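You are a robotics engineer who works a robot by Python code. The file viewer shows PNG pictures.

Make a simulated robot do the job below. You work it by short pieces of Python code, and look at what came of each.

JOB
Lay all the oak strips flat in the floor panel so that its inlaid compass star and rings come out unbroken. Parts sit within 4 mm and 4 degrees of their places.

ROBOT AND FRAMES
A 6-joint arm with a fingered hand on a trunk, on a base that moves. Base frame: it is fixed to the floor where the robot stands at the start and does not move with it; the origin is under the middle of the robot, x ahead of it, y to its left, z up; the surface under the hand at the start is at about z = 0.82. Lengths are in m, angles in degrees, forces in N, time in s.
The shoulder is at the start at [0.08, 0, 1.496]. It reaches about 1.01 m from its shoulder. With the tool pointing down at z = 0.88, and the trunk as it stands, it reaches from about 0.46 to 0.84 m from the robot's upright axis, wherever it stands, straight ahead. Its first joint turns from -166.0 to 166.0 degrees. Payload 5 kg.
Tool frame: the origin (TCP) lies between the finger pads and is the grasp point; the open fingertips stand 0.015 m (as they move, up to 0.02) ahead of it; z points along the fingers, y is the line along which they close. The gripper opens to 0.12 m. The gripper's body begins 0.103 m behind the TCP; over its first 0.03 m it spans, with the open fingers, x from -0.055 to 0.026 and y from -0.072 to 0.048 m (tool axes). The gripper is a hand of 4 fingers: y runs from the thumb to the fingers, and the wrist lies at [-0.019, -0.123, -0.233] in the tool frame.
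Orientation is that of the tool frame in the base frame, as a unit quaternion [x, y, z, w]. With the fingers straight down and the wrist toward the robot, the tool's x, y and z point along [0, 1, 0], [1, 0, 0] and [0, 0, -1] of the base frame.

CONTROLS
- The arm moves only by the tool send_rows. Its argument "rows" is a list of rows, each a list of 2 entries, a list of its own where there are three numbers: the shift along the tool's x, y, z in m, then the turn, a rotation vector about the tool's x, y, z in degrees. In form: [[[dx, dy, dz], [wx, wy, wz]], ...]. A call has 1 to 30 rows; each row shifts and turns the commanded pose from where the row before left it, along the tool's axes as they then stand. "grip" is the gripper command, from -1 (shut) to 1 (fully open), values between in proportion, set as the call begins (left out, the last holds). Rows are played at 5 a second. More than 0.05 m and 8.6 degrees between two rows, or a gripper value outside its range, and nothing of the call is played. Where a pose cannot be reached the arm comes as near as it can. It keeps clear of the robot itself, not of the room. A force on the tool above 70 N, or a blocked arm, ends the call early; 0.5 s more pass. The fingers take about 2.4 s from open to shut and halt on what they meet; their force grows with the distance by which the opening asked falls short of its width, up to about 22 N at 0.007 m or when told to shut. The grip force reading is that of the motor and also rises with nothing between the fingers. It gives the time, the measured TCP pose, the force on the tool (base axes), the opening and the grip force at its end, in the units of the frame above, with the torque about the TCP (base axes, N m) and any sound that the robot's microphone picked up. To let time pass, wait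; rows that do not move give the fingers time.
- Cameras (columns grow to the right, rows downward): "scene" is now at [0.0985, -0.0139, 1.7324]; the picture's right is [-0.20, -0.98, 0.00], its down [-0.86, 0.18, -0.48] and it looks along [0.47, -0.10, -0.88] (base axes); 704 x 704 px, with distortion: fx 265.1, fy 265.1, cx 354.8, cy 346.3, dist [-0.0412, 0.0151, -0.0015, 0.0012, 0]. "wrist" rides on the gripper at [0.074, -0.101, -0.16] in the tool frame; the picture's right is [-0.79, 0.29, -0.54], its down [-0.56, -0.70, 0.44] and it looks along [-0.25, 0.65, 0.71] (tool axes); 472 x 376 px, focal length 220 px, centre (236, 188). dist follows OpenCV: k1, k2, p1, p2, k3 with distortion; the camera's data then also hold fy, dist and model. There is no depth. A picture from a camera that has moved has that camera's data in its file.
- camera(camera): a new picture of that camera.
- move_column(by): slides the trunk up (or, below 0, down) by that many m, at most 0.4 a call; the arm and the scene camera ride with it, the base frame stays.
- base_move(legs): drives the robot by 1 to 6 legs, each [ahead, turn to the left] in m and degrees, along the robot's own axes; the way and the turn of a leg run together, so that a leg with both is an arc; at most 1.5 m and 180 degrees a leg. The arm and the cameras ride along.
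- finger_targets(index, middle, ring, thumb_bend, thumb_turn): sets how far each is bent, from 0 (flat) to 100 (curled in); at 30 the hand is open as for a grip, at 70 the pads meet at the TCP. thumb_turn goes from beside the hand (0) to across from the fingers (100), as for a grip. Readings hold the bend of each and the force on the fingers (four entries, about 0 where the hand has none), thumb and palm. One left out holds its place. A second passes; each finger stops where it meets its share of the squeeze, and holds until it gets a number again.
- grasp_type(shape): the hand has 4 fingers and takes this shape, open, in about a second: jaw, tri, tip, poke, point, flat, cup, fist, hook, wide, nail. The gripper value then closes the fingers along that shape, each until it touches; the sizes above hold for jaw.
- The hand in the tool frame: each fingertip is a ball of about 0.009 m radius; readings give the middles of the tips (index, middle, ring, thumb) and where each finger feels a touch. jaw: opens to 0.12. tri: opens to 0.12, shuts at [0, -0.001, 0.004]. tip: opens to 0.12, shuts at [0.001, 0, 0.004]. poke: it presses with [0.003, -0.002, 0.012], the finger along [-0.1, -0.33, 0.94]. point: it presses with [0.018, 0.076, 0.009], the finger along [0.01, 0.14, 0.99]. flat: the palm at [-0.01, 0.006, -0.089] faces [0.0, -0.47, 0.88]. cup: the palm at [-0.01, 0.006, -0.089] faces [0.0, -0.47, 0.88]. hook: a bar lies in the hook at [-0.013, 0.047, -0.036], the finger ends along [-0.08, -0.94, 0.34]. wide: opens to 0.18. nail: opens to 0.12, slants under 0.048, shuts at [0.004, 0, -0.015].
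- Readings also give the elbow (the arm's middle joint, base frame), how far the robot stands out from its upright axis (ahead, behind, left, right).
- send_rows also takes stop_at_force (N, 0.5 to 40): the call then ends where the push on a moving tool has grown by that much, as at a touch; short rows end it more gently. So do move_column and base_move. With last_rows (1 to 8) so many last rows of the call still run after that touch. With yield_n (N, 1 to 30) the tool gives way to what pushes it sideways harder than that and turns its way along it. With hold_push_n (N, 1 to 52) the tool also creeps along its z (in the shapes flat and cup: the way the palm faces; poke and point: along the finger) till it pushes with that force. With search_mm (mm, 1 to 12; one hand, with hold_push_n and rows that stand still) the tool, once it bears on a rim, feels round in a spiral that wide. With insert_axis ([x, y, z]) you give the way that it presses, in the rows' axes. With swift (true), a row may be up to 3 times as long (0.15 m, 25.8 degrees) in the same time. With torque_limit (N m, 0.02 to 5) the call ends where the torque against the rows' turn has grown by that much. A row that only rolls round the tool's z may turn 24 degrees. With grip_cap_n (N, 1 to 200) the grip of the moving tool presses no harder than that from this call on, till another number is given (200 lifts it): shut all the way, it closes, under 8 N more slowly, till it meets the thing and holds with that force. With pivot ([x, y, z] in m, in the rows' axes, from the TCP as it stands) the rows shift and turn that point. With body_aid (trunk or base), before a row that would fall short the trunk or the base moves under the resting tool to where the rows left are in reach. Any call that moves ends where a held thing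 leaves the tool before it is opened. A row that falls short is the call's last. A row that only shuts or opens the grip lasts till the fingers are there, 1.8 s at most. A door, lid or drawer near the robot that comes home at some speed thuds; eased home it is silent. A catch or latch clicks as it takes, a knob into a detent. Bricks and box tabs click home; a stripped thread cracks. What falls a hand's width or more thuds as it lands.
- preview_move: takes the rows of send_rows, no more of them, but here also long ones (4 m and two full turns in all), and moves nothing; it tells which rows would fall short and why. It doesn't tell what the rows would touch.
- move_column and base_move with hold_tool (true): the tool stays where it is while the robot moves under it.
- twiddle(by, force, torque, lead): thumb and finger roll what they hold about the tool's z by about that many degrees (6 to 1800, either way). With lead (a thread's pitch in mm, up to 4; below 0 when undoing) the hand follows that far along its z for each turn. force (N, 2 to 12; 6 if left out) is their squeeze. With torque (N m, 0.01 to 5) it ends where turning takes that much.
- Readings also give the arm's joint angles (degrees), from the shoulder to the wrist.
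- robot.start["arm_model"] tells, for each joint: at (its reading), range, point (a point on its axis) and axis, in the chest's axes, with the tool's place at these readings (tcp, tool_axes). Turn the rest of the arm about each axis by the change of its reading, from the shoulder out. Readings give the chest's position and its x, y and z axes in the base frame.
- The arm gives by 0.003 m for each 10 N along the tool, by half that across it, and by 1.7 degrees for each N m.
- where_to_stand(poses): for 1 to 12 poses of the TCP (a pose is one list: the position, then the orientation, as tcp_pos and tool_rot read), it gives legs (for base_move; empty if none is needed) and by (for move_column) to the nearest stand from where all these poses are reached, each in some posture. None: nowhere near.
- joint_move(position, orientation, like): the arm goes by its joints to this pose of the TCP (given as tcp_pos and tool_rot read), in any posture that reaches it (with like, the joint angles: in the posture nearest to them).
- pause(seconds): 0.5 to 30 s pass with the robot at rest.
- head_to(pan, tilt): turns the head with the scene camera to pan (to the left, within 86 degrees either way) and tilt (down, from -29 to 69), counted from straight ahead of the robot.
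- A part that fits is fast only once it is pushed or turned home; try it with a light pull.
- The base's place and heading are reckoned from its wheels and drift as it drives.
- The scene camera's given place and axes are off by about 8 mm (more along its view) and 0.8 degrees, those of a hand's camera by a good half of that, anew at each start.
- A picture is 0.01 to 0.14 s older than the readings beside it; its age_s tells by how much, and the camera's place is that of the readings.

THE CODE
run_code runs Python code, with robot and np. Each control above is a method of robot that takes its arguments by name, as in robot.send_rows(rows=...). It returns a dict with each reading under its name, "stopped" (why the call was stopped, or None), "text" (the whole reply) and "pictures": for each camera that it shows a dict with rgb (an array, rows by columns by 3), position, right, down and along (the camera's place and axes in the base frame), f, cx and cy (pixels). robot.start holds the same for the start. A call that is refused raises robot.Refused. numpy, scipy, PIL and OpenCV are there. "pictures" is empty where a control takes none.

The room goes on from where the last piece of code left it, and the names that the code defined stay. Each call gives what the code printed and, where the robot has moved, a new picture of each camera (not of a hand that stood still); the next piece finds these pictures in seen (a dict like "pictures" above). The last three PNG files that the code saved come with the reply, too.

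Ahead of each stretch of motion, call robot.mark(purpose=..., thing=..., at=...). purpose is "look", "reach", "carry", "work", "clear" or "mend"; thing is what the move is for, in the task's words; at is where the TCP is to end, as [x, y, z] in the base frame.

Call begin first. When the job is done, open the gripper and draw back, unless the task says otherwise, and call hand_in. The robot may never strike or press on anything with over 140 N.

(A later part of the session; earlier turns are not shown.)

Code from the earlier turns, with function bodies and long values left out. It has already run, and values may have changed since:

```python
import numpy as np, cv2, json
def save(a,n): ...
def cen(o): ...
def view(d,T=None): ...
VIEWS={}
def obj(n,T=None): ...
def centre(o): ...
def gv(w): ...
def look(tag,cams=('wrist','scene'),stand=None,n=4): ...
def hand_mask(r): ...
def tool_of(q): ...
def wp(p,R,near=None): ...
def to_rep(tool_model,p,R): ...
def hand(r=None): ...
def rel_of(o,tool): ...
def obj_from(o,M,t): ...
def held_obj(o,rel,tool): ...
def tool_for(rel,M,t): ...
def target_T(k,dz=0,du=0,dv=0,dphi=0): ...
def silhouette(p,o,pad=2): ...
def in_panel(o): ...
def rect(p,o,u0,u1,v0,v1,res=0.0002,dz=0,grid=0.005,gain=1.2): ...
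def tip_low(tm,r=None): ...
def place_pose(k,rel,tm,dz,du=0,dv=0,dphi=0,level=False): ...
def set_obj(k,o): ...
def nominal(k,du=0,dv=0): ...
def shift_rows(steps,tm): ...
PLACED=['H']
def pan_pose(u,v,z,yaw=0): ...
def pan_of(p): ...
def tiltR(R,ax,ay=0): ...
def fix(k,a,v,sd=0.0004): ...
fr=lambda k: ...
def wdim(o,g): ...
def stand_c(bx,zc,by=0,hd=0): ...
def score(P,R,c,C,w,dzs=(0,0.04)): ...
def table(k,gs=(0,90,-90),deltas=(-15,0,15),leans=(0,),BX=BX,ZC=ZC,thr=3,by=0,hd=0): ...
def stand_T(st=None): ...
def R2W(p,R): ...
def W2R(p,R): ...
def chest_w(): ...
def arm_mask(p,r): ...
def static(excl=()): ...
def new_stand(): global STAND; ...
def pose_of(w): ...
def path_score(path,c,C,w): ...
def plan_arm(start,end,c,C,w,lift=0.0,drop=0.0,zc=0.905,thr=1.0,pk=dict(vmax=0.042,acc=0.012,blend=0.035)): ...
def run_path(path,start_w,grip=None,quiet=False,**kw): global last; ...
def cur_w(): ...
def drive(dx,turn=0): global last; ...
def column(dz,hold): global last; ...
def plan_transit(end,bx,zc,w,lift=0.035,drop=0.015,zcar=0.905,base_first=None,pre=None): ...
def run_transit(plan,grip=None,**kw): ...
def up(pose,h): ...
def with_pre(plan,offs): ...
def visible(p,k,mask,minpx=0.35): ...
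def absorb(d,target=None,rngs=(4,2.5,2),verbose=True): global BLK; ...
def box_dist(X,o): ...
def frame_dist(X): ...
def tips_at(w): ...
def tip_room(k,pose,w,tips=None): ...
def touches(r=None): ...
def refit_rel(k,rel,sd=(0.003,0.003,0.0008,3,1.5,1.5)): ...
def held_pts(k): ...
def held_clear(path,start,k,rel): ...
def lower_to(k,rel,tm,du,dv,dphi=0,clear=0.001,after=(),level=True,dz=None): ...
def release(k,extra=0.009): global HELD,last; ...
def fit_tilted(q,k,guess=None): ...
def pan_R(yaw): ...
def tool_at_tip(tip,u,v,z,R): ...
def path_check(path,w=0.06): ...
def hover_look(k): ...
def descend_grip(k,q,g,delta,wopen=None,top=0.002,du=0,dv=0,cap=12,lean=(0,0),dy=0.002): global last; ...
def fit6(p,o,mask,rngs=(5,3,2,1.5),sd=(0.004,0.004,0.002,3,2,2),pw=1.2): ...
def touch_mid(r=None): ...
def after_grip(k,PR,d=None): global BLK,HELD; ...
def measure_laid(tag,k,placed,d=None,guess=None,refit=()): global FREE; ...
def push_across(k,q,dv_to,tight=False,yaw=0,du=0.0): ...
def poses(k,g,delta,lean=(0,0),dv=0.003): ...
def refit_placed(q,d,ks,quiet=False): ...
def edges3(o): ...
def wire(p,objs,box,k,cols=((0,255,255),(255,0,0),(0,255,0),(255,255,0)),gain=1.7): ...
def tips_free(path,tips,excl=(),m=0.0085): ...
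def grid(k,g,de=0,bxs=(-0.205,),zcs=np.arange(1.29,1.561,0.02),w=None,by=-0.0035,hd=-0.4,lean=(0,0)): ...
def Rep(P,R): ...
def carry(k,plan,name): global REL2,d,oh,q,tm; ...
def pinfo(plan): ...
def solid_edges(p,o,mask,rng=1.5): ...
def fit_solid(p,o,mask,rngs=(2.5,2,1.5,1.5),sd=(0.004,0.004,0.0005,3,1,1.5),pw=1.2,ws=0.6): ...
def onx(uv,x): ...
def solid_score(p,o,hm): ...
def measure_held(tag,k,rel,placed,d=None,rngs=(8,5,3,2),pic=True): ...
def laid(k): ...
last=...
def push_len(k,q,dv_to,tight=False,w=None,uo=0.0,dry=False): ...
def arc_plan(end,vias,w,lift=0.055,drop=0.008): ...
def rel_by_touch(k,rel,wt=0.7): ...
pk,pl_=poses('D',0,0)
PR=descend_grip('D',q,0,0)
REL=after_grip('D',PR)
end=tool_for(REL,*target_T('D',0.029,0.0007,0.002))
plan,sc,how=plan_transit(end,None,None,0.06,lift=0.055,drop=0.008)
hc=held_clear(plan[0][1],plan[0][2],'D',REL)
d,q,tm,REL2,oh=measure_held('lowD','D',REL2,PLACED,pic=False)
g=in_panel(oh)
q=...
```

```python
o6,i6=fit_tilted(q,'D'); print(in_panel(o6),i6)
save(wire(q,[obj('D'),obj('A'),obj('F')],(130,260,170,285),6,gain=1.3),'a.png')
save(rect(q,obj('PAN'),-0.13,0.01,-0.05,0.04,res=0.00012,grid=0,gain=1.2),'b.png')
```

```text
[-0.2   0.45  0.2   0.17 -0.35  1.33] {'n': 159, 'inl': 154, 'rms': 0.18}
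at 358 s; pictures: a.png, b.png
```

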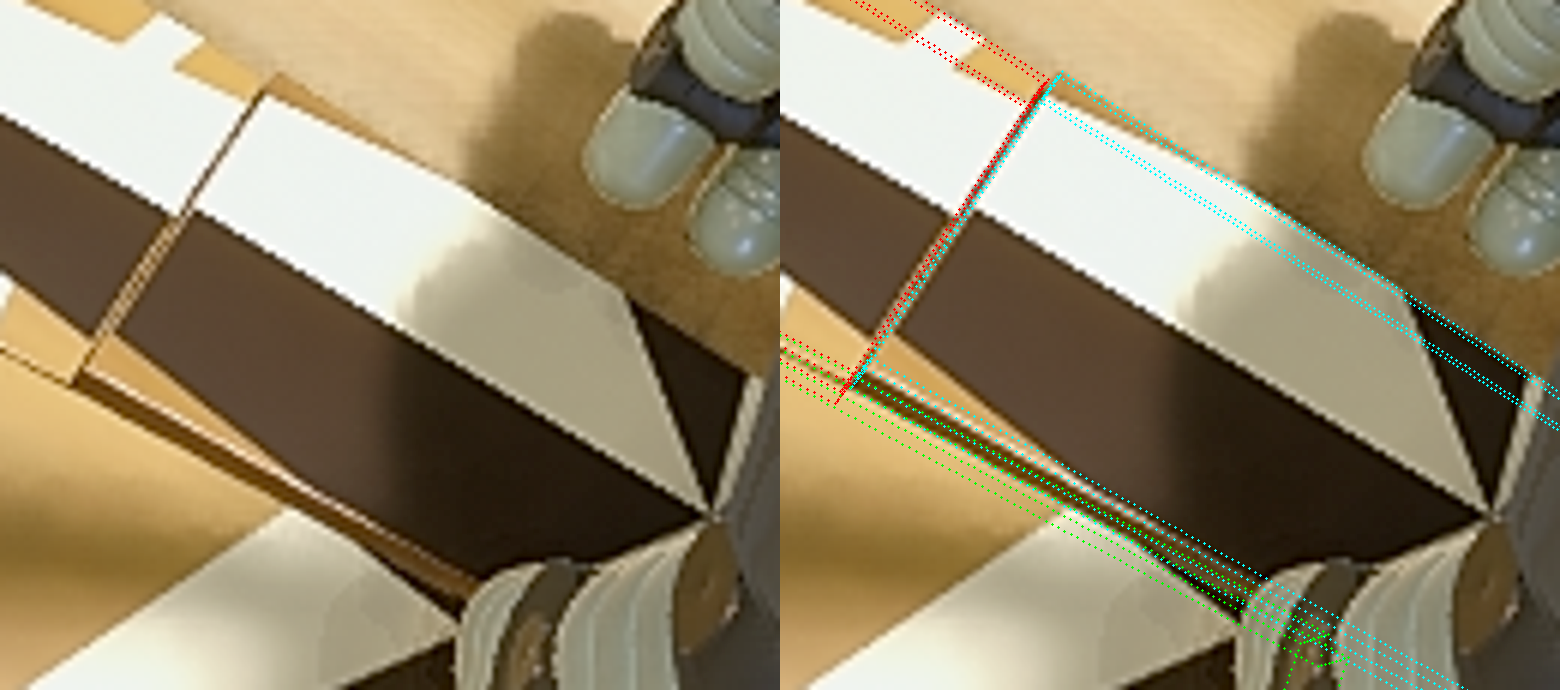

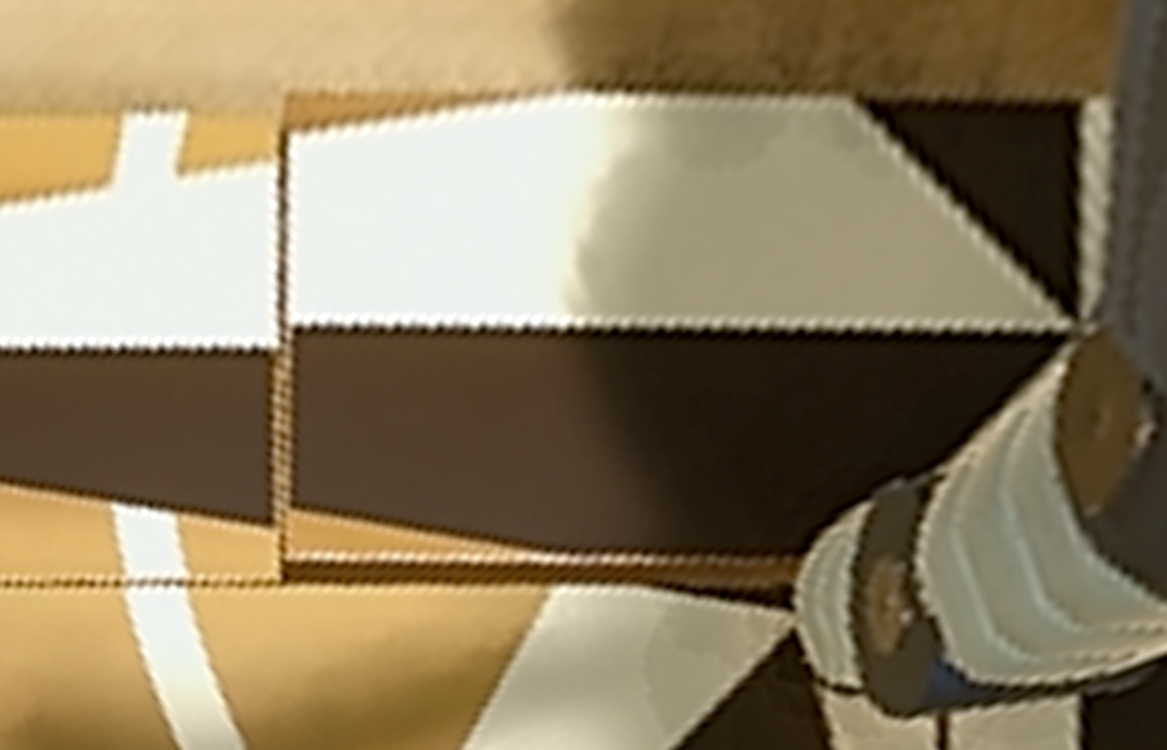

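```python
q=push_across('D',q,-0.0015,tight=True)
BX2=np.array([-0.205,-0.17,-0.135,-0.1,-0.07,-0.04,-0.015,0.01])
for k in 'LRTM': print(k,centre(obj(k)).round(3),np.round([obj(k)[a] for a in('u0','u1','v0','v1')],4)); table(k,deltas=(-10,0,10),BX=BX2)
```

```text
{'t': 359.6, 'stopped': None, 'tcp_pos': [0.3202, -0.0066, 0.8728], 'wrist_force': [1.2, -0.5, 0.7], 'gripper_width': 0.0622, 'grasp_force': 0.0, 'joint angles': [3.1, -6.9, 0.0, 108.5, 1.0, -72.6, -2.2], 'robot x, y, heading': [-0.1817, 0.002, -0.2], 'chest position': [-0.178, -0.004, 1.4996]} yaw -1.22
    ['touch: [[0.011, 0.0322, 0.0085], [-0.0104, 0.0332, 0.0095], -, -]', "joints allow a turn about the tool's z of: [90.0, -110.0]"]
touch: [[0.011, 0.0322, 0.0085], [-0.0104, 0.0332, 0.0095], -, -] [0.7, 0.7, 0.1, 0.1, 0.0, 0.0]
pushD D flat [-0.55 -1.54  0.  ] {'n': 155, 'inl': 140, 'rms': 0.14} | free [-0.43 -1.37 -0.45  0.47  0.63  1.09] {'n': 156, 'inl': 140, 'rms': 0.14}
   cam [ 0.59 -0.53 -1.18  0.06  0.08  0.04] {'n': 2078, 'inl': 1944, 'rms': 0.28}
arm error [ 0.2  0.9 -0.5]
L [ 0.592 -0.161  0.846] [-0.1997 -0.1131  0.029   0.0852]
L g   0 d  10 l  0 pick ........ .......# ........ ........ ........ ........ ........ | place ####.... ####.... #####... #####... ######.. ###..... ........
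L g  90 d -10 l  0 pick ...##### ..###### .####### ######## ######## ######.. ###..... | place ######## ######## ######## ######## ##...... ........ ........
L g  90 d   0 l  0 pick ...##### ..###### .####### ######## ######## #####... ###..... | place ######## ######## ######## ###..... ........ ........ ........
L g  90 d  10 l  0 pick ..###### .####### ######## ######## ######## #####... ###..... | place ######## ######## #####... #....... ........ ........ ........
R [ 0.276 -0.652  0.84 ] [-0.1121 -0.0507  0.029   0.0852]
R g   0 d -10 l  0 pick ........ ........ ........ ........ .......# .....### ........ | place ####.... ####.... ####.... #####... #####... ####.... ........
R g   0 d   0 l  0 pick ........ ........ ........ .......# .....### ....#### ...###.. | place ####.... ####.... ####.... ####.... #####... ####.... ........
R g   0 d  10 l  0 pick ........ ........ .......# .....### ....#### ...##### ..###### | place ####.... ####.... ####.... #####... #####... ####.... ........
R g  90 d -10 l  0 pick ......## ..###### .####### ######## ######## ######## ####.... | place ######## ######## ######## ###..... ........ ........ ........
R g  90 d   0 l  0 pick ......## ..###### ######## ######## ######## ######## ####.... | place ######## ######## ####.... #....... ........ ........ ........
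R g  90 d  10 l  0 pick .......# ..###### ######## ######## ######## ######## #####... | place ######## #####... #....... ........ ........ ........ ........
T [ 0.167 -0.373  0.852] [-0.0497  0.0868  0.029   0.0852]
T g   0 d   0 l  0 pick #.....## ........ ........ ........ ........ ........ ........ | place ####.... ####.... ####.... #####... #####... ####.... ........
T g   0 d  10 l  0 pick ######## ........ ........ ........ ........ ........ ........ | place ####.... ####.... #####... #####... ######.. ####.... ........
T g  90 d -10 l  0 pick ####.... ####.... ####.... #####... #####... #####... ........ | place ######## ######.. ###..... ........ ........ ........ ........
T g  90 d   0 l  0 pick ####.... ####.... ####.... ####.... #####... #####... ........ | place ######## ###..... #....... ........ ........ ........ ........
T g  90 d  10 l  0 pick ###..... ###..... ###..... ###..... ####.... #####... ........ | place #####... ##...... ........ ........ ........ ........ ........
T g -90 d -10 l  0 pick ##...... ........ ........ ........ ........ ........ ........ | place ######## ###..... ........ ........ ........ ........ ........
M [ 0.698 -0.294  0.84 ] [0.0879 0.1996 0.029  0.0852]
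M g   0 d -10 l  0 pick ........ ........ ......## .....### ....#### ...##### ...##### | place ######.. ######.. ######.. #######. ######## ###..... ........
M g   0 d   0 l  0 pick ........ ........ .......# ......## .....### ....#### ....#### | place ######.. ######.. #######. #######. ######## ###..... ........
M g   0 d  10 l  0 pick ........ ........ ........ .......# ......## .....### .....### | place #######. #######. #######. ######## ######## ##...... ........
M g -90 d -10 l  0 pick ........ ......## .....### ....#### ...##### ...##### ..#####. | place ######## ######## ######## ........ ........ ........ ........
M g -90 d   0 l  0 pick .......# ......## ....#### ...##### ...##### ..###### ..#####. | place ######## ######## ######## ######## ........ ........ ........
M g -90 d  10 l  0 pick .......# .....### ....#### ...##### ...##### ..###### ..####.. | place #######. #######. #######. ######## ####...# ........ ........
at 360 s; pictures: scene, wrist, a.png
```

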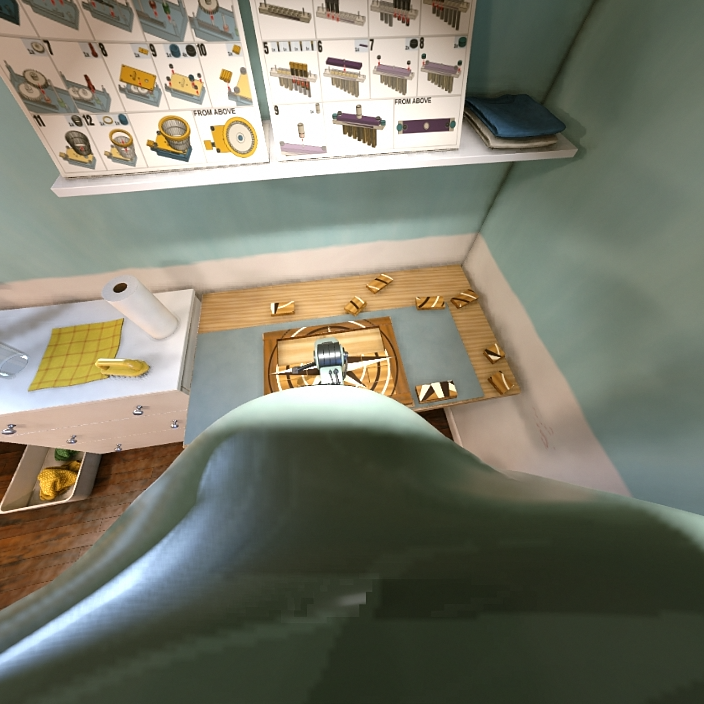

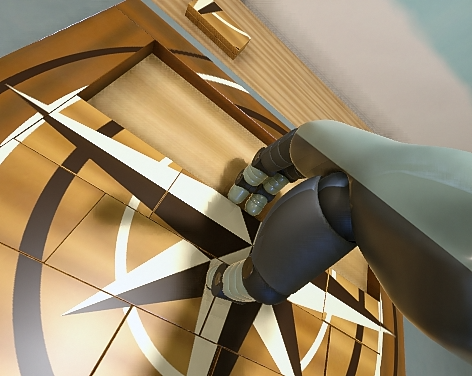

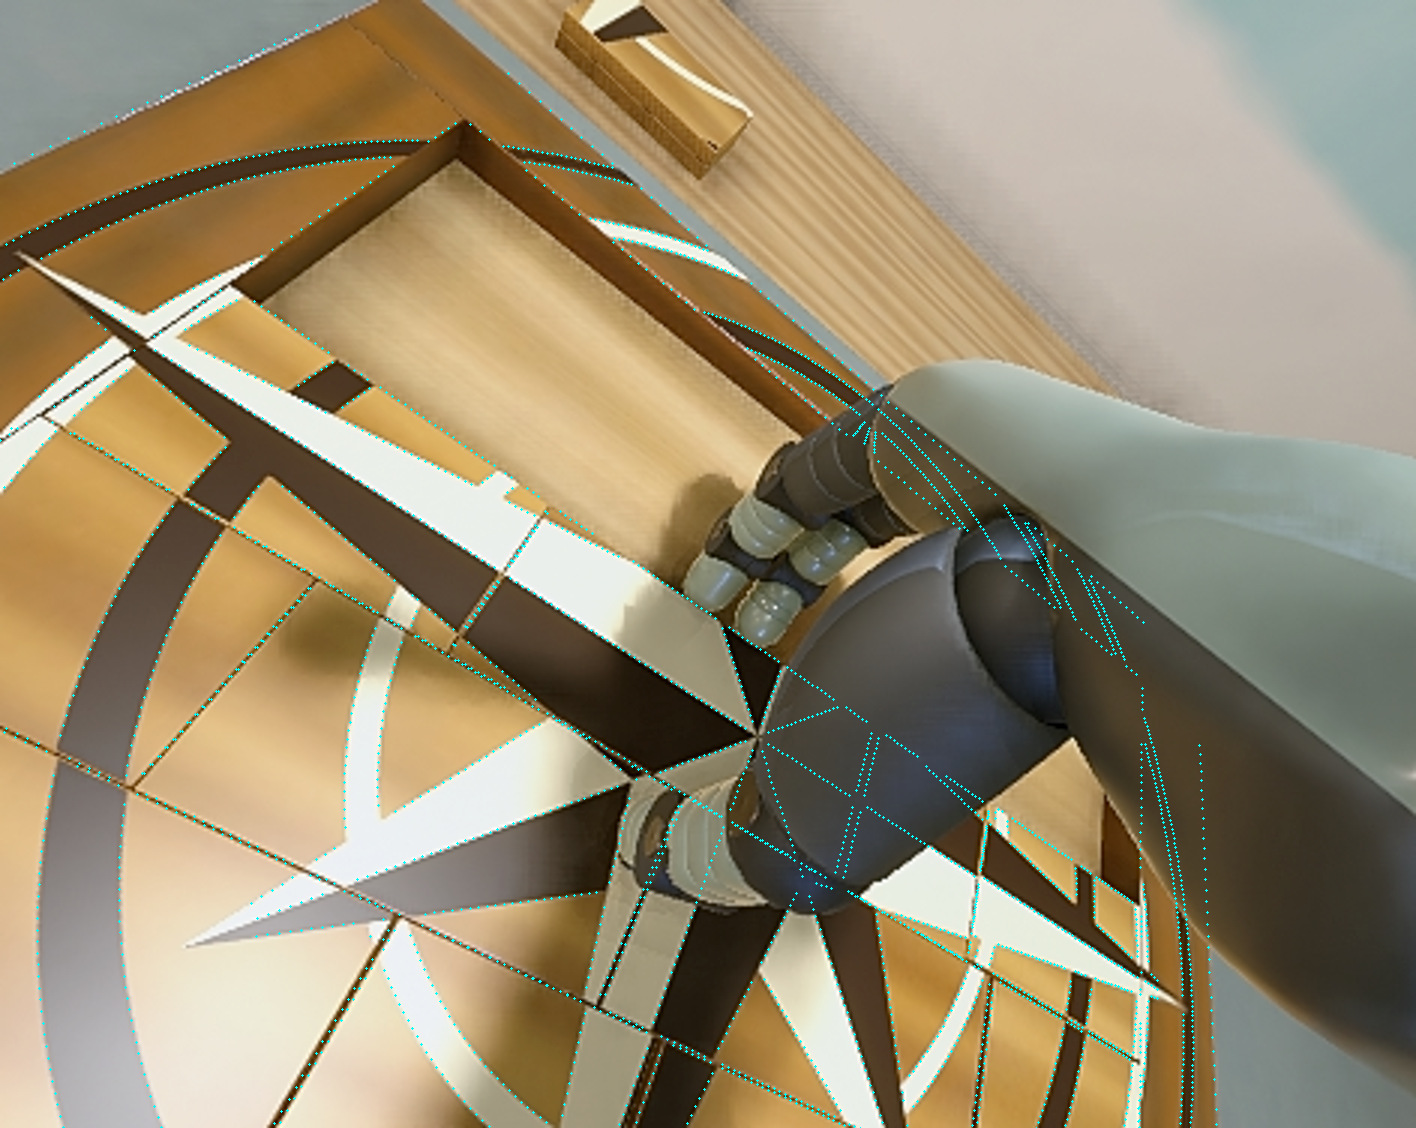

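```python
bs=(-0.125,-0.11,-0.095)
grid('L',90,0,bs); grid('R',90,0,bs); grid('M',-90,0,bs,w=0.12); grid('T',0,10,bs); grid('T',0,5,bs); grid('T',90,0,bs)
for k,g in(('L',90),('R',90),('M',-90),('T',0)): print(k,tip_room(k,poses(k,g,0)[0],min(0.12,wdim(obj(k),g)+0.02)))
for k in 'OJSP': print(k,centre(obj(k)).round(3),np.round([obj(k)[a] for a in('u0','u1','v0','v1')],4)); table(k,deltas=(-10,0,10),BX=BX2)
```

```text
L 90 0 yaws -46 89    zc    1.29    1.31    1.33    1.35    1.37    1.39    1.41    1.43    1.45    1.47    1.49    1.51    1.53    1.55
        bx -0.125        16/ -9  18/ -7  21/ -4  23/ -2  26/  0  25/  3  23/  5  22/  8  20/ 10  18/ 13  16/ 15  13/ 18  10/ 20   6/ 23
        bx -0.110        14/ -9  17/ -7  19/ -5  22/ -3  24/ -0  27/  2  25/  5  24/  7  22/ 10  20/ 12  18/ 15  16/ 17  13/ 20  10/ 23
        bx -0.095        11/ -9  15/ -8  18/ -6  21/ -3  23/ -1  26/  2  27/  4  26/  7  24/  9  22/ 12  20/ 14  18/ 17  16/ 20  13/ 22
R 90 0 yaws -71 89    zc    1.29    1.31    1.33    1.35    1.37    1.39    1.41    1.43    1.45    1.47    1.49    1.51    1.53    1.55
        bx -0.125         7/ -9   7/ -9   7/ -9   7/ -7   7/ -5   7/ -3   7/ -0   7/  2   7/  5   7/  7   7/ 10   5/ 12  -9/ 15  -9/ 18
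        bx -0.110         7/ -9   7/ -9   7/ -9   7/ -8   7/ -6   7/ -3   7/ -1   7/  1   7/  4   7/  6   7/  9   7/ 12   1/ 14  -9/ 17
        bx -0.095         7/ -9   7/ -9   7/ -9   7/ -9   7/ -6   7/ -4   7/ -2   7/  1   7/  3   7/  6   7/  8   7/ 11   4/ 14  -9/ 16
M -90 0 yaws -59 -91    zc    1.29    1.31    1.33    1.35    1.37    1.39    1.41    1.43    1.45    1.47    1.49    1.51    1.53    1.55
        bx -0.125        11/ -9   9/ -6   6/ -4   3/ -2  -9/  1  -9/  3  -9/  6  -9/  8  -9/ 11  -9/ 14  -9/ 16  -9/ 19  -9/ 22  -9/ 24
        bx -0.110        14/ -9  13/ -7  11/ -4   9/ -2   6/  1   1/  3  -9/  6  -9/  8  -9/ 11  -9/ 13  -9/ 16  -9/ 19  -9/ 21  -9/ 24
        bx -0.095        17/ -9  16/ -8  14/ -5  12/ -2  10/  0   7/  3   4/  5  -9/  8  -9/ 11  -9/ 13  -9/ 16  -9/ 19  -9/ 21  -9/ 24
T 0 10 yaws -171 9    zc    1.29    1.31    1.33    1.35    1.37    1.39    1.41    1.43    1.45    1.47    1.49    1.51    1.53    1.55
        bx -0.125        -9/  1  -9/ 11  -9/ 14  -9/ 16  -9/ 18  -9/ 20  -9/ 21  -9/ 20  -9/ 18  -8/ 17  -5/ 17  -2/ 16   1/ 16   4/ 16
        bx -0.110        -9/ -1  -9/ 10  -9/ 12  -9/ 14  -9/ 16  -9/ 18  -9/ 17  -9/ 16  -9/ 14  -7/ 13  -5/ 13  -2/ 12   1/ 12   4/ 12
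        bx -0.095        -9/ -2  -9/  8  -9/ 10  -9/ 12  -9/ 14  -9/ 15  -9/ 13  -9/ 11  -9/ 10  -7/  9  -4/  9  -2/  8   1/  8   4/  8
T 0 5 yaws -176 4    zc    1.29    1.31    1.33    1.35    1.37    1.39    1.41    1.43    1.45    1.47    1.49    1.51    1.53    1.55
        bx -0.125        -9/  3  -9/ 11  -9/ 13  -9/ 15  -9/ 17  -9/ 19  -9/ 20  -9/ 18  -9/ 17  -9/ 16  -7/ 15  -4/ 15  -1/ 15   2/ 15
        bx -0.110        -9/  1  -9/  9  -9/ 11  -9/ 13  -9/ 15  -9/ 17  -9/ 16  -9/ 14  -9/ 13  -9/ 12  -7/ 11  -4/ 11  -1/ 11   2/ 11
        bx -0.095        -9/ -1  -9/  7  -9/  9  -9/ 11  -9/ 13  -9/ 14  -9/ 11  -9/ 10  -9/  8  -9/  8  -6/  7  -4/  7  -1/  7   2/  7
T 90 0 yaws -91 89    zc    1.29    1.31    1.33    1.35    1.37    1.39    1.41    1.43    1.45    1.47    1.49    1.51    1.53    1.55
        bx -0.125         6/ -9   9/ -9  13/ -9  16/ -9  17/ -9  15/ -9  13/ -6  12/ -4  11/ -2  10/  1  10/  3  10/  6  10/  9  10/ 12
        bx -0.110         6/ -9  10/ -9  13/ -9  15/ -9  13/ -9  11/ -9   9/ -7   8/ -5   7/ -3   6/ -0   6/  2   6/  5   6/  8   6/ 10
        bx -0.095         6/ -9  10/ -9  11/ -9  11/ -9   8/ -9   6/ -9   5/ -8   3/ -6   2/ -4   2/ -1   2/  2   2/  4   2/  7   2/ 10
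L {'L': [9.0, 9.0, 10.5]}
R {'R': [9.0, 9.0, 10.5]}
M {'M': [3.2, 3.2, 4.7]}
T {'T': [5.3, 5.3, 10.5]}
O [ 0.546 -0.477  0.852] [-0.1997 -0.0826  0.0861  0.1423]
O g  90 d -10 l  0 pick ........ ......## .....### ....#### ...##### ..###### ..###### | place ######## ######## ######## ######## ###..... #....... ........
O g  90 d   0 l  0 pick .......# .....### ....#### ...##### ..###### ..###### .######. | place ######## ######## ######## ####.... #....... ........ ........
O g  90 d  10 l  0 pick ......## .....### ...##### ...##### ..###### .####### .######. | place .####### ######## #####... ##...... ........ ........ ........
J [0.633 0.14  0.84 ] [-0.0816  0.0152  0.0863  0.1424]
J g  90 d -10 l  0 pick ........ ........ ......#. ........ ........ ........ ........ | place ######## ######## #######. ###..... #....... ........ ........
J g  90 d   0 l  0 pick ........ .......# .....### ....##.. ........ ........ ........ | place .####### ######## ####.... #....... ........ ........ ........
J g  90 d  10 l  0 pick ........ ......## .....### ....###. ...##... ..##.... ..#..... | place .####### #####... ##...... ........ ........ ........ ........
J g -90 d -10 l  0 pick ......## .....### ....#### ...##### ..###### ..###### .#####.. | place ######## ###..... #....... ........ ........ ........ ........
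J g -90 d   0 l  0 pick .......# .....### ....#### ...##### ...##### ..###### ..###... | place ######## #####... ##...... ........ ........ ........ ........
J g -90 d  10 l  0 pick ........ ......## .....### ....#### ...##### ...###.. ..###... | place ######## ######## #####... ##...... ........ ........ ........
S [ 0.158 -0.625  0.84 ] [0.0162 0.0872 0.0861 0.1423]
S g  90 d -10 l  0 pick ........ ........ ....#### ...##### .####### ........ ........ | place .####### #######. ####.... ##...... ........ ........ ........
S g  90 d   0 l  0 pick ........ .....### ...##### .####### ######## ######## ........ | place .####### #####... ##...... #....... ........ ........ ........
S g  90 d  10 l  0 pick ........ ....#### ..###### ######## ######## ######## ##...... | place ..####.. .##..... #....... ........ ........ ........ ........
P [ 0.55  -0.642  0.84 ] [0.0881 0.1996 0.0861 0.1423]
P g -90 d -10 l  0 pick ........ ........ ........ ........ ......## .....### .....### | place ######## ######## ######## ##...... ........ ........ ........
P g -90 d   0 l  0 pick ........ ........ ........ .......# ......## .....### ....#### | place ######## ######## ######## ######## ##...... ........ ........
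P g -90 d  10 l  0 pick ........ ........ ........ .......# ......## .....### ....#### | place ######## ######## ######## ######## ######.. #....... ........
at 360 s; pictures: none, as the robot has not moved
```

```python
pk,pl_=poses('L',90,0)
hv=(pk[0]-pk[1][:,2]*0.045,pk[1])
plan,sc,how=plan_transit(hv,-0.117,None,0.108,lift=0.035,drop=0.0); print(sc,how,pinfo(plan),hv[0].round(3)); assert sc>2
robot.mark(purpose='reach',thing='oak strip (fourth row, left end)',at=Rep(*pk))
run_transit(with_pre(plan,[(0.003,0,0.001)]),grip=gv(0.108))
q=hover_look('L'); print(tip_room('L',poses('L',90,0)[0],0.108))
```

```text
19.115061904720754 (1, 0, ('col', 'base'), (0, 0, 0.5), (0, 0, 0.5), array([ 0.538, -0.162,  0.893]), -46) [('arm', 11), ('base', 0.061), ('arm2', '')] [ 0.599 -0.162  0.893]
{'t': 364.0, 'stopped': None, 'tcp_pos': [0.5915, -0.1644, 0.8929], 'wrist_force': [-0.2, -0.4, 0.3], 'gripper_width': 0.1086, 'grasp_force': 0.1, 'joint angles': [8.3, 29.9, 0.0, 62.0, -23.8, -71.2, 38.7], 'robot x, y, heading': [-0.1263, -0.0015, -0.3], 'chest position': [-0.1224, -0.0037, 1.4984]} yaw -46.03
st12 drift [0.94 1.16 0.2 ] {'n': 2437, 'inl': 2298, 'rms': 0.24} base [-0.1214 -0.0041  1.4984] hd -0.10
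{'t': 364.9, 'stopped': None, 'tcp_pos': [0.5985, -0.1642, 0.8927], 'wrist_force': [0.1, 0.3, -0.2], 'gripper_width': 0.1086, 'grasp_force': 0.1, 'joint angles': [8.1, 31.0, 0.0, 60.1, -23.9, -70.5, 39.2], 'robot x, y, heading': [-0.1264, -0.0015, -0.3], 'chest position': [-0.1198, -0.0043, 1.4998]} yaw -46.02
    ["joints allow a turn about the tool's z of: [40.0, -90.0]"]
cam [-2.1  0.  -0.1] {'L': (190, 0.13, [0.1, -0.9, -0.9]), 'M': (100, 0.21, [-0.0, -0.0, 0.0]), 'PAN': (141, 0.52, '')}
('L',) x=0.5950 y=-0.1669 phi=224.8019 u0=-0.1996 u1=-0.1133 v0=0.0290 v1=0.0852 dz=0.0046 tu=5.9189 tv=-6.2211
{'L': [9.8, 9.8, 11.3]}
at 365 s; pictures: scene, wrist, a.png
```

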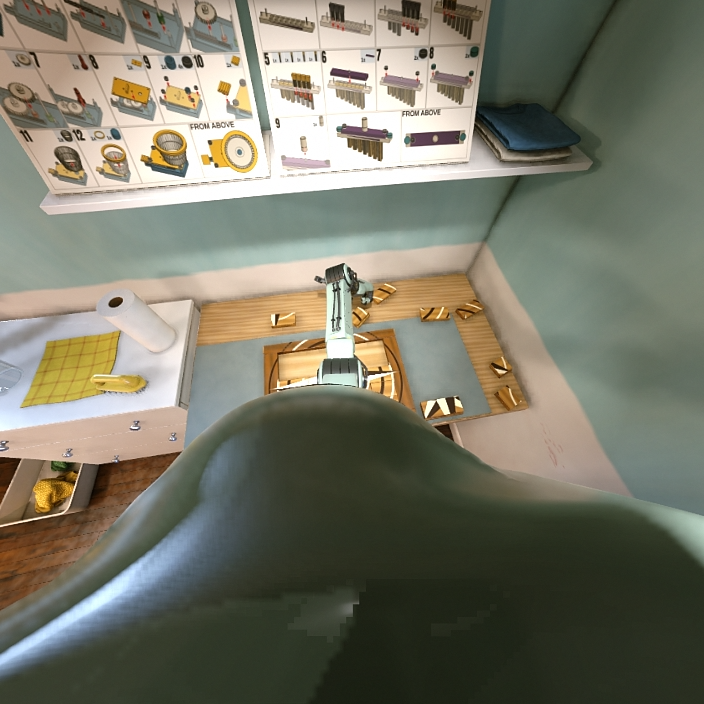

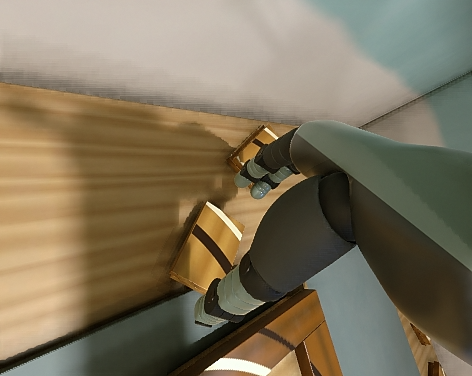

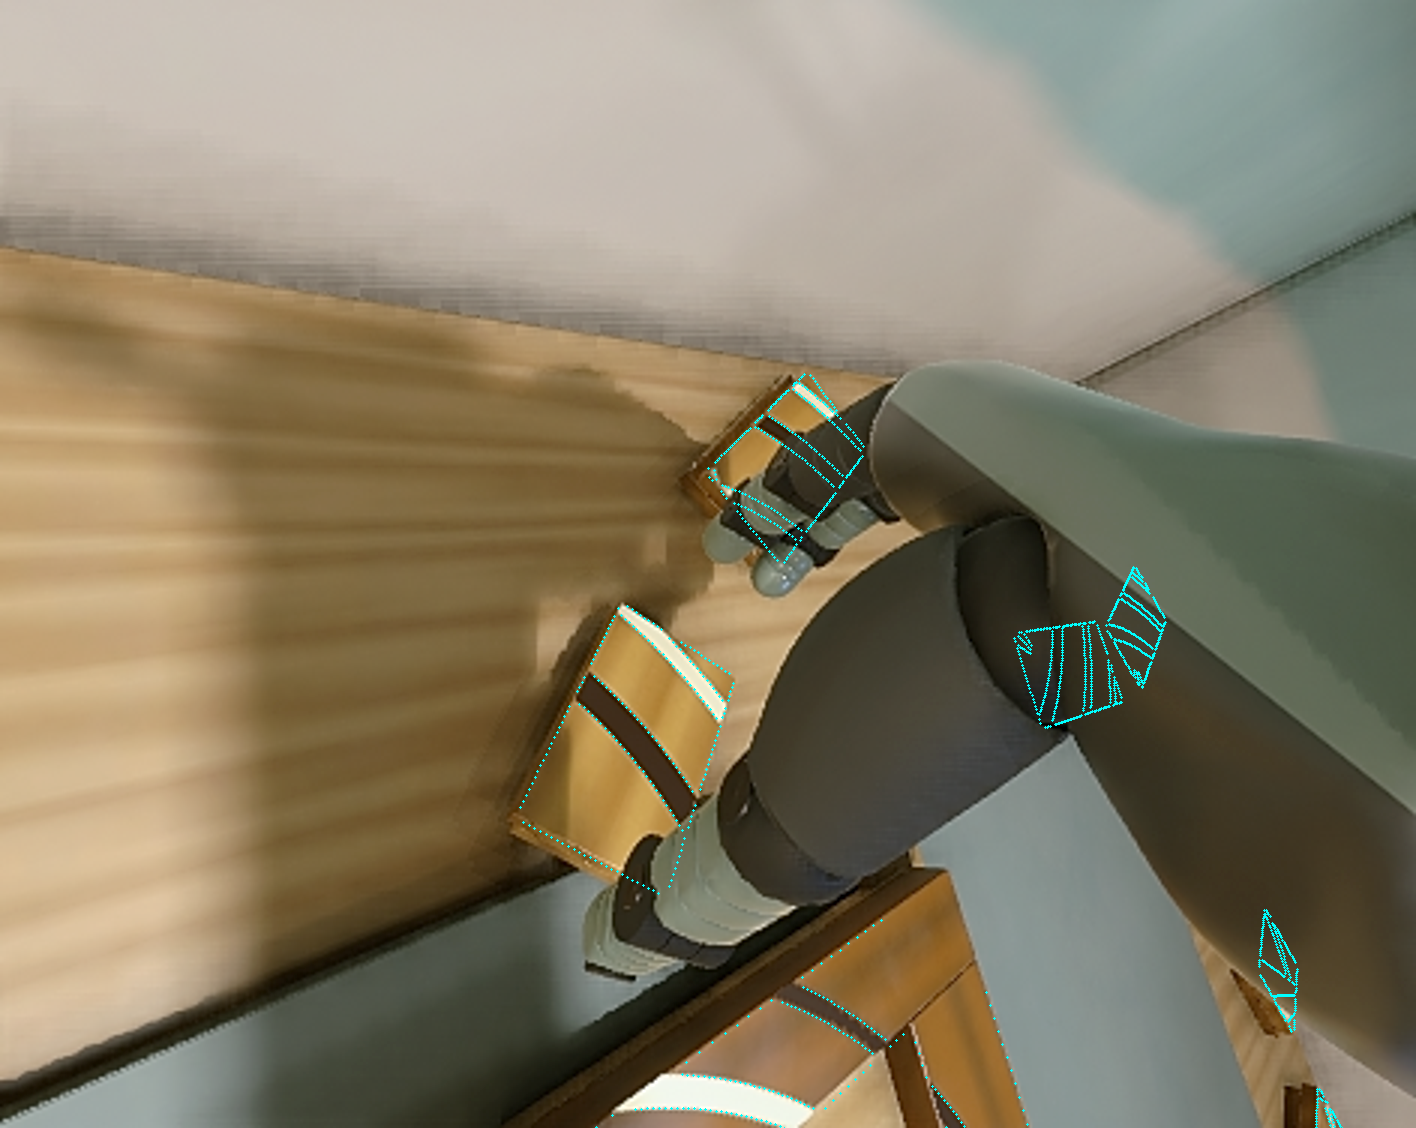

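```python
PR=descend_grip('L',q,90,0,dv=0.0025,top=0.0012,dy=0.0); REL=after_grip('L',PR); rel_by_touch('L',REL)
end=tool_for(REL,*target_T('L',0.029,0.003,0.002))
plan,sc,how=plan_transit(end,None,None,0.09,lift=0.06,drop=0.01); hc=held_clear(plan[0][1],plan[0][2],'L',REL); print(sc,how,len(plan[0][1]),hc)
```

```text
w 0.0799 F 12.0 [6.0, 5.4, 0.0, 0.1, 11.3, 0.0] tips [[0.0104, 0.0478, 0.0046], [-0.0109, 0.0483, 0.0038], [-0.0332, -0.0079, -0.0715], [0.0003, -0.0517, 0.0046]] force [-0.5, 2.4, 0.0]
touch: [[0.011, 0.0405, 0.0054], [-0.0107, 0.0414, 0.004], -, [-0.0004, -0.0443, 0.0037]]
arm error [-1.1  0.4  0.3] {'n': 232, 'inl': 218, 'rms': 0.29} | strip moved [0.8 2.8 0. ] 1.5 [ 6.1 -6.2] {'n': 89, 'inl': 84, 'rms': 0.13} in tool [ 5.59 -0.27  1.2 ]
touch mid -1.7 shift [ 0.7 -1.  -1.6]
17.733309503636818 (0, 0, 0.5) 22 [35. 35. 35. 40. 35. 33. 30. 29. 27. 25. 24. 23. 22. 22. 21. 21. 21. 22. 27. 23. 17. 12.]
at 369 s; pictures: scene, wrist, a.png
```

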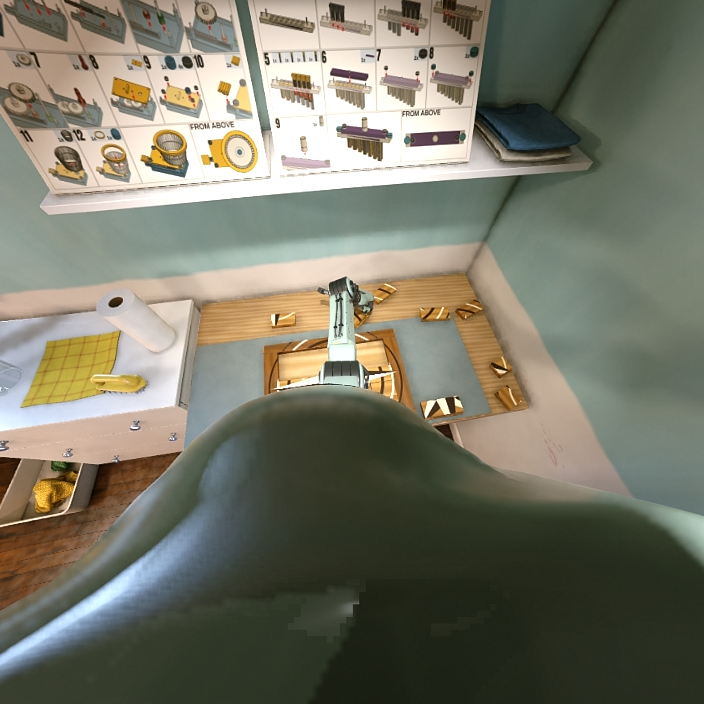

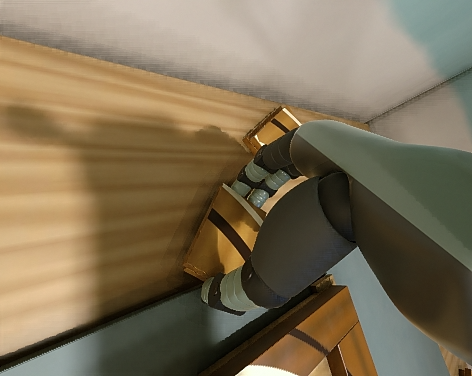

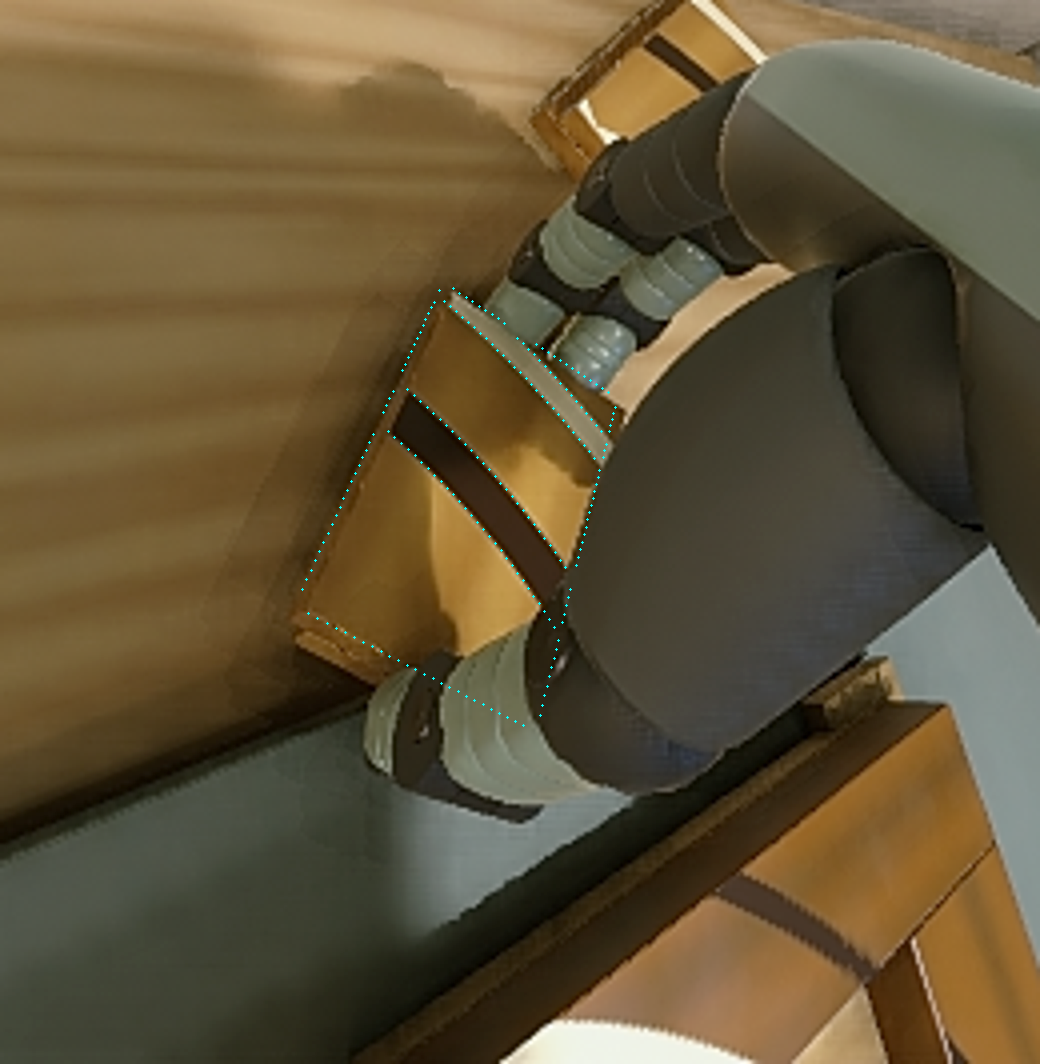

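```python
def rel_search(k,rel,d=None,xs=(-4,-3,-2,-1,0,1,2),quiet=False):
    d=d or look('rs'+k+str(len(VIEWS)),('wrist',))[0]; p=view(d); hm=hand_mask(d['r']); t=tool_of(p); L=touch_mid(); ym=(L[:-1,1].mean()+L[-1,1])/2; res=[]
    c=rel[0][:,:2]@cen(obj(k))+rel[1]
    for dx in xs:
        r0=(rel[0],rel[1]+[dx*1e-3,(ym-c[1])*0.7,0]); o,i=fit6(p,held_obj(obj(k),r0,t),hm,sd=(0.0005,0.0005,0.0004,1.5,0.7,0.7),rngs=(2.5,1.5,1.5))
        r1=rel_of(o,t); sc=solid_score(p,o,hm); res.append((sc+0.3*i['inl'],r1,o))
        if not quiet: print(dx,i,round(sc),((r1[0][:,:2]@cen(o)+r1[1])*1e3).round(2),round(o['phi'],1))
    _,r1,o=max(res,key=lambda t:t[0]); save(wire(p,[o],(150,290,160,310),5,gain=1.8),'b.png'); return r1
REL=rel_search('L',REL)
```

```text
-4 {'n': 84, 'inl': 78, 'rms': 0.13} 10 [ 2.22 -1.27  1.3 ] -134.6
-3 {'n': 88, 'inl': 87, 'rms': 0.1} 28 [ 2.76 -1.18  1.2 ] -134.4
-2 {'n': 85, 'inl': 82, 'rms': 0.1} 35 [ 3.26 -1.12  1.1 ] -134.3
-1 {'n': 91, 'inl': 88, 'rms': 0.19} 18 [ 4.99 -0.74  0.99] -134.3
0 {'n': 88, 'inl': 86, 'rms': 0.22} 24 [ 5.51 -0.66  0.89] -134.0
1 {'n': 90, 'inl': 83, 'rms': 0.2} 15 [ 6.04 -0.54  0.81] -133.5
2 {'n': 85, 'inl': 79, 'rms': 0.21} 13 [ 6.73 -0.37  0.74] -133.0
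at 369 s; pictures: b.png
```

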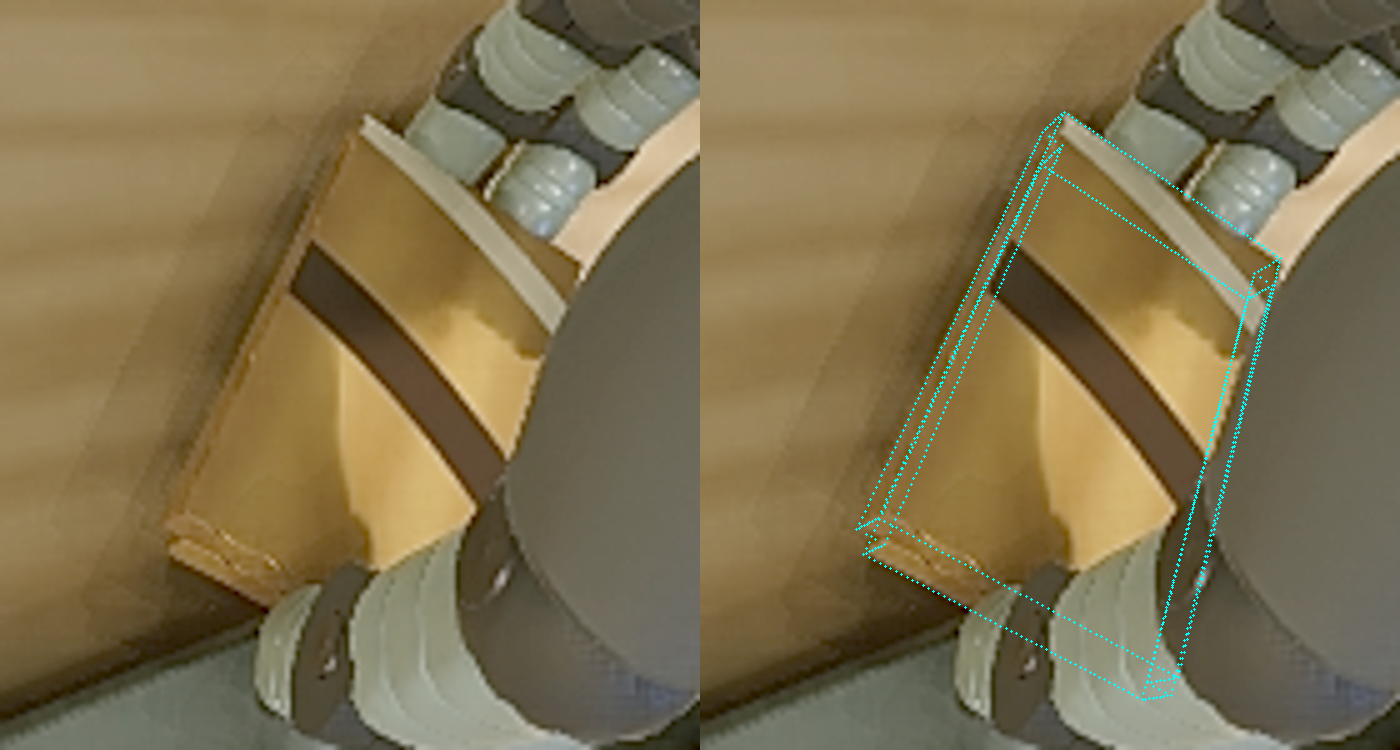

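```python
end=tool_for(REL,*target_T('L',0.029,0.003,0.002))
plan,sc,how=plan_transit(end,None,None,0.09,lift=0.06,drop=0.01); assert sc>3
carry('L',plan,'oak strip (fourth row, left end)')
```

```text
{'t': 374.4, 'stopped': None, 'tcp_pos': [0.3909, 0.1212, 0.8907], 'wrist_force': [-0.1, 0.6, -1.3], 'gripper_width': 0.0797, 'grasp_force': 11.9, 'joint angles': [-0.6, 9.9, 0.0, 89.8, 37.3, -96.8, -81.9], 'robot x, y, heading': [-0.1264, -0.0015, -0.3], 'chest position': [-0.1226, -0.0041, 1.4987]} yaw 87.82
    ['touch: [[0.0108, 0.0416, 0.0054], [-0.0118, 0.0407, 0.0057], -, [0.0014, -0.0445, 0.0036]]', "joints allow a turn about the tool's z of: [170.0, -40.0]"]
hovL cam [ 4.34  1.53  0.08 -0.06  0.02  0.02] {'n': 1269, 'inl': 1147, 'rms': 0.26} | held {'n': 100, 'inl': 90, 'rms': 0.11} sep 0.1 [68. 69.] 
   in tool [ 3.6  -1.38  1.17] off place (du dv dz dphi tu tv) [ 1.26  3.86 29.02 -0.74 -0.36 -0.18]
    Q [-0.11 -0.61  0.06] -> [-0.13 -0.56  0.09] {'n': 183, 'inl': 163, 'rms': 0.21}
    G [-0.4 -1.   0. ] -> [-0.47 -0.94 -0.02] {'n': 202, 'inl': 173, 'rms': 0.36}
    F [-0.93 -1.03 -0.27] -> [-0.72 -1.13  0.2 ] {'n': 148, 'inl': 142, 'rms': 0.31}
    A [ 0.02 -1.51  0.04] -> [-0.07 -1.48  0.01] {'n': 300, 'inl': 289, 'rms': 0.28}
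    D [-0.55 -1.54  0.  ] -> [-0.59 -1.47  0.05] {'n': 110, 'inl': 87, 'rms': 0.24}
at 374 s; pictures: scene, wrist, b.png, a.png
```

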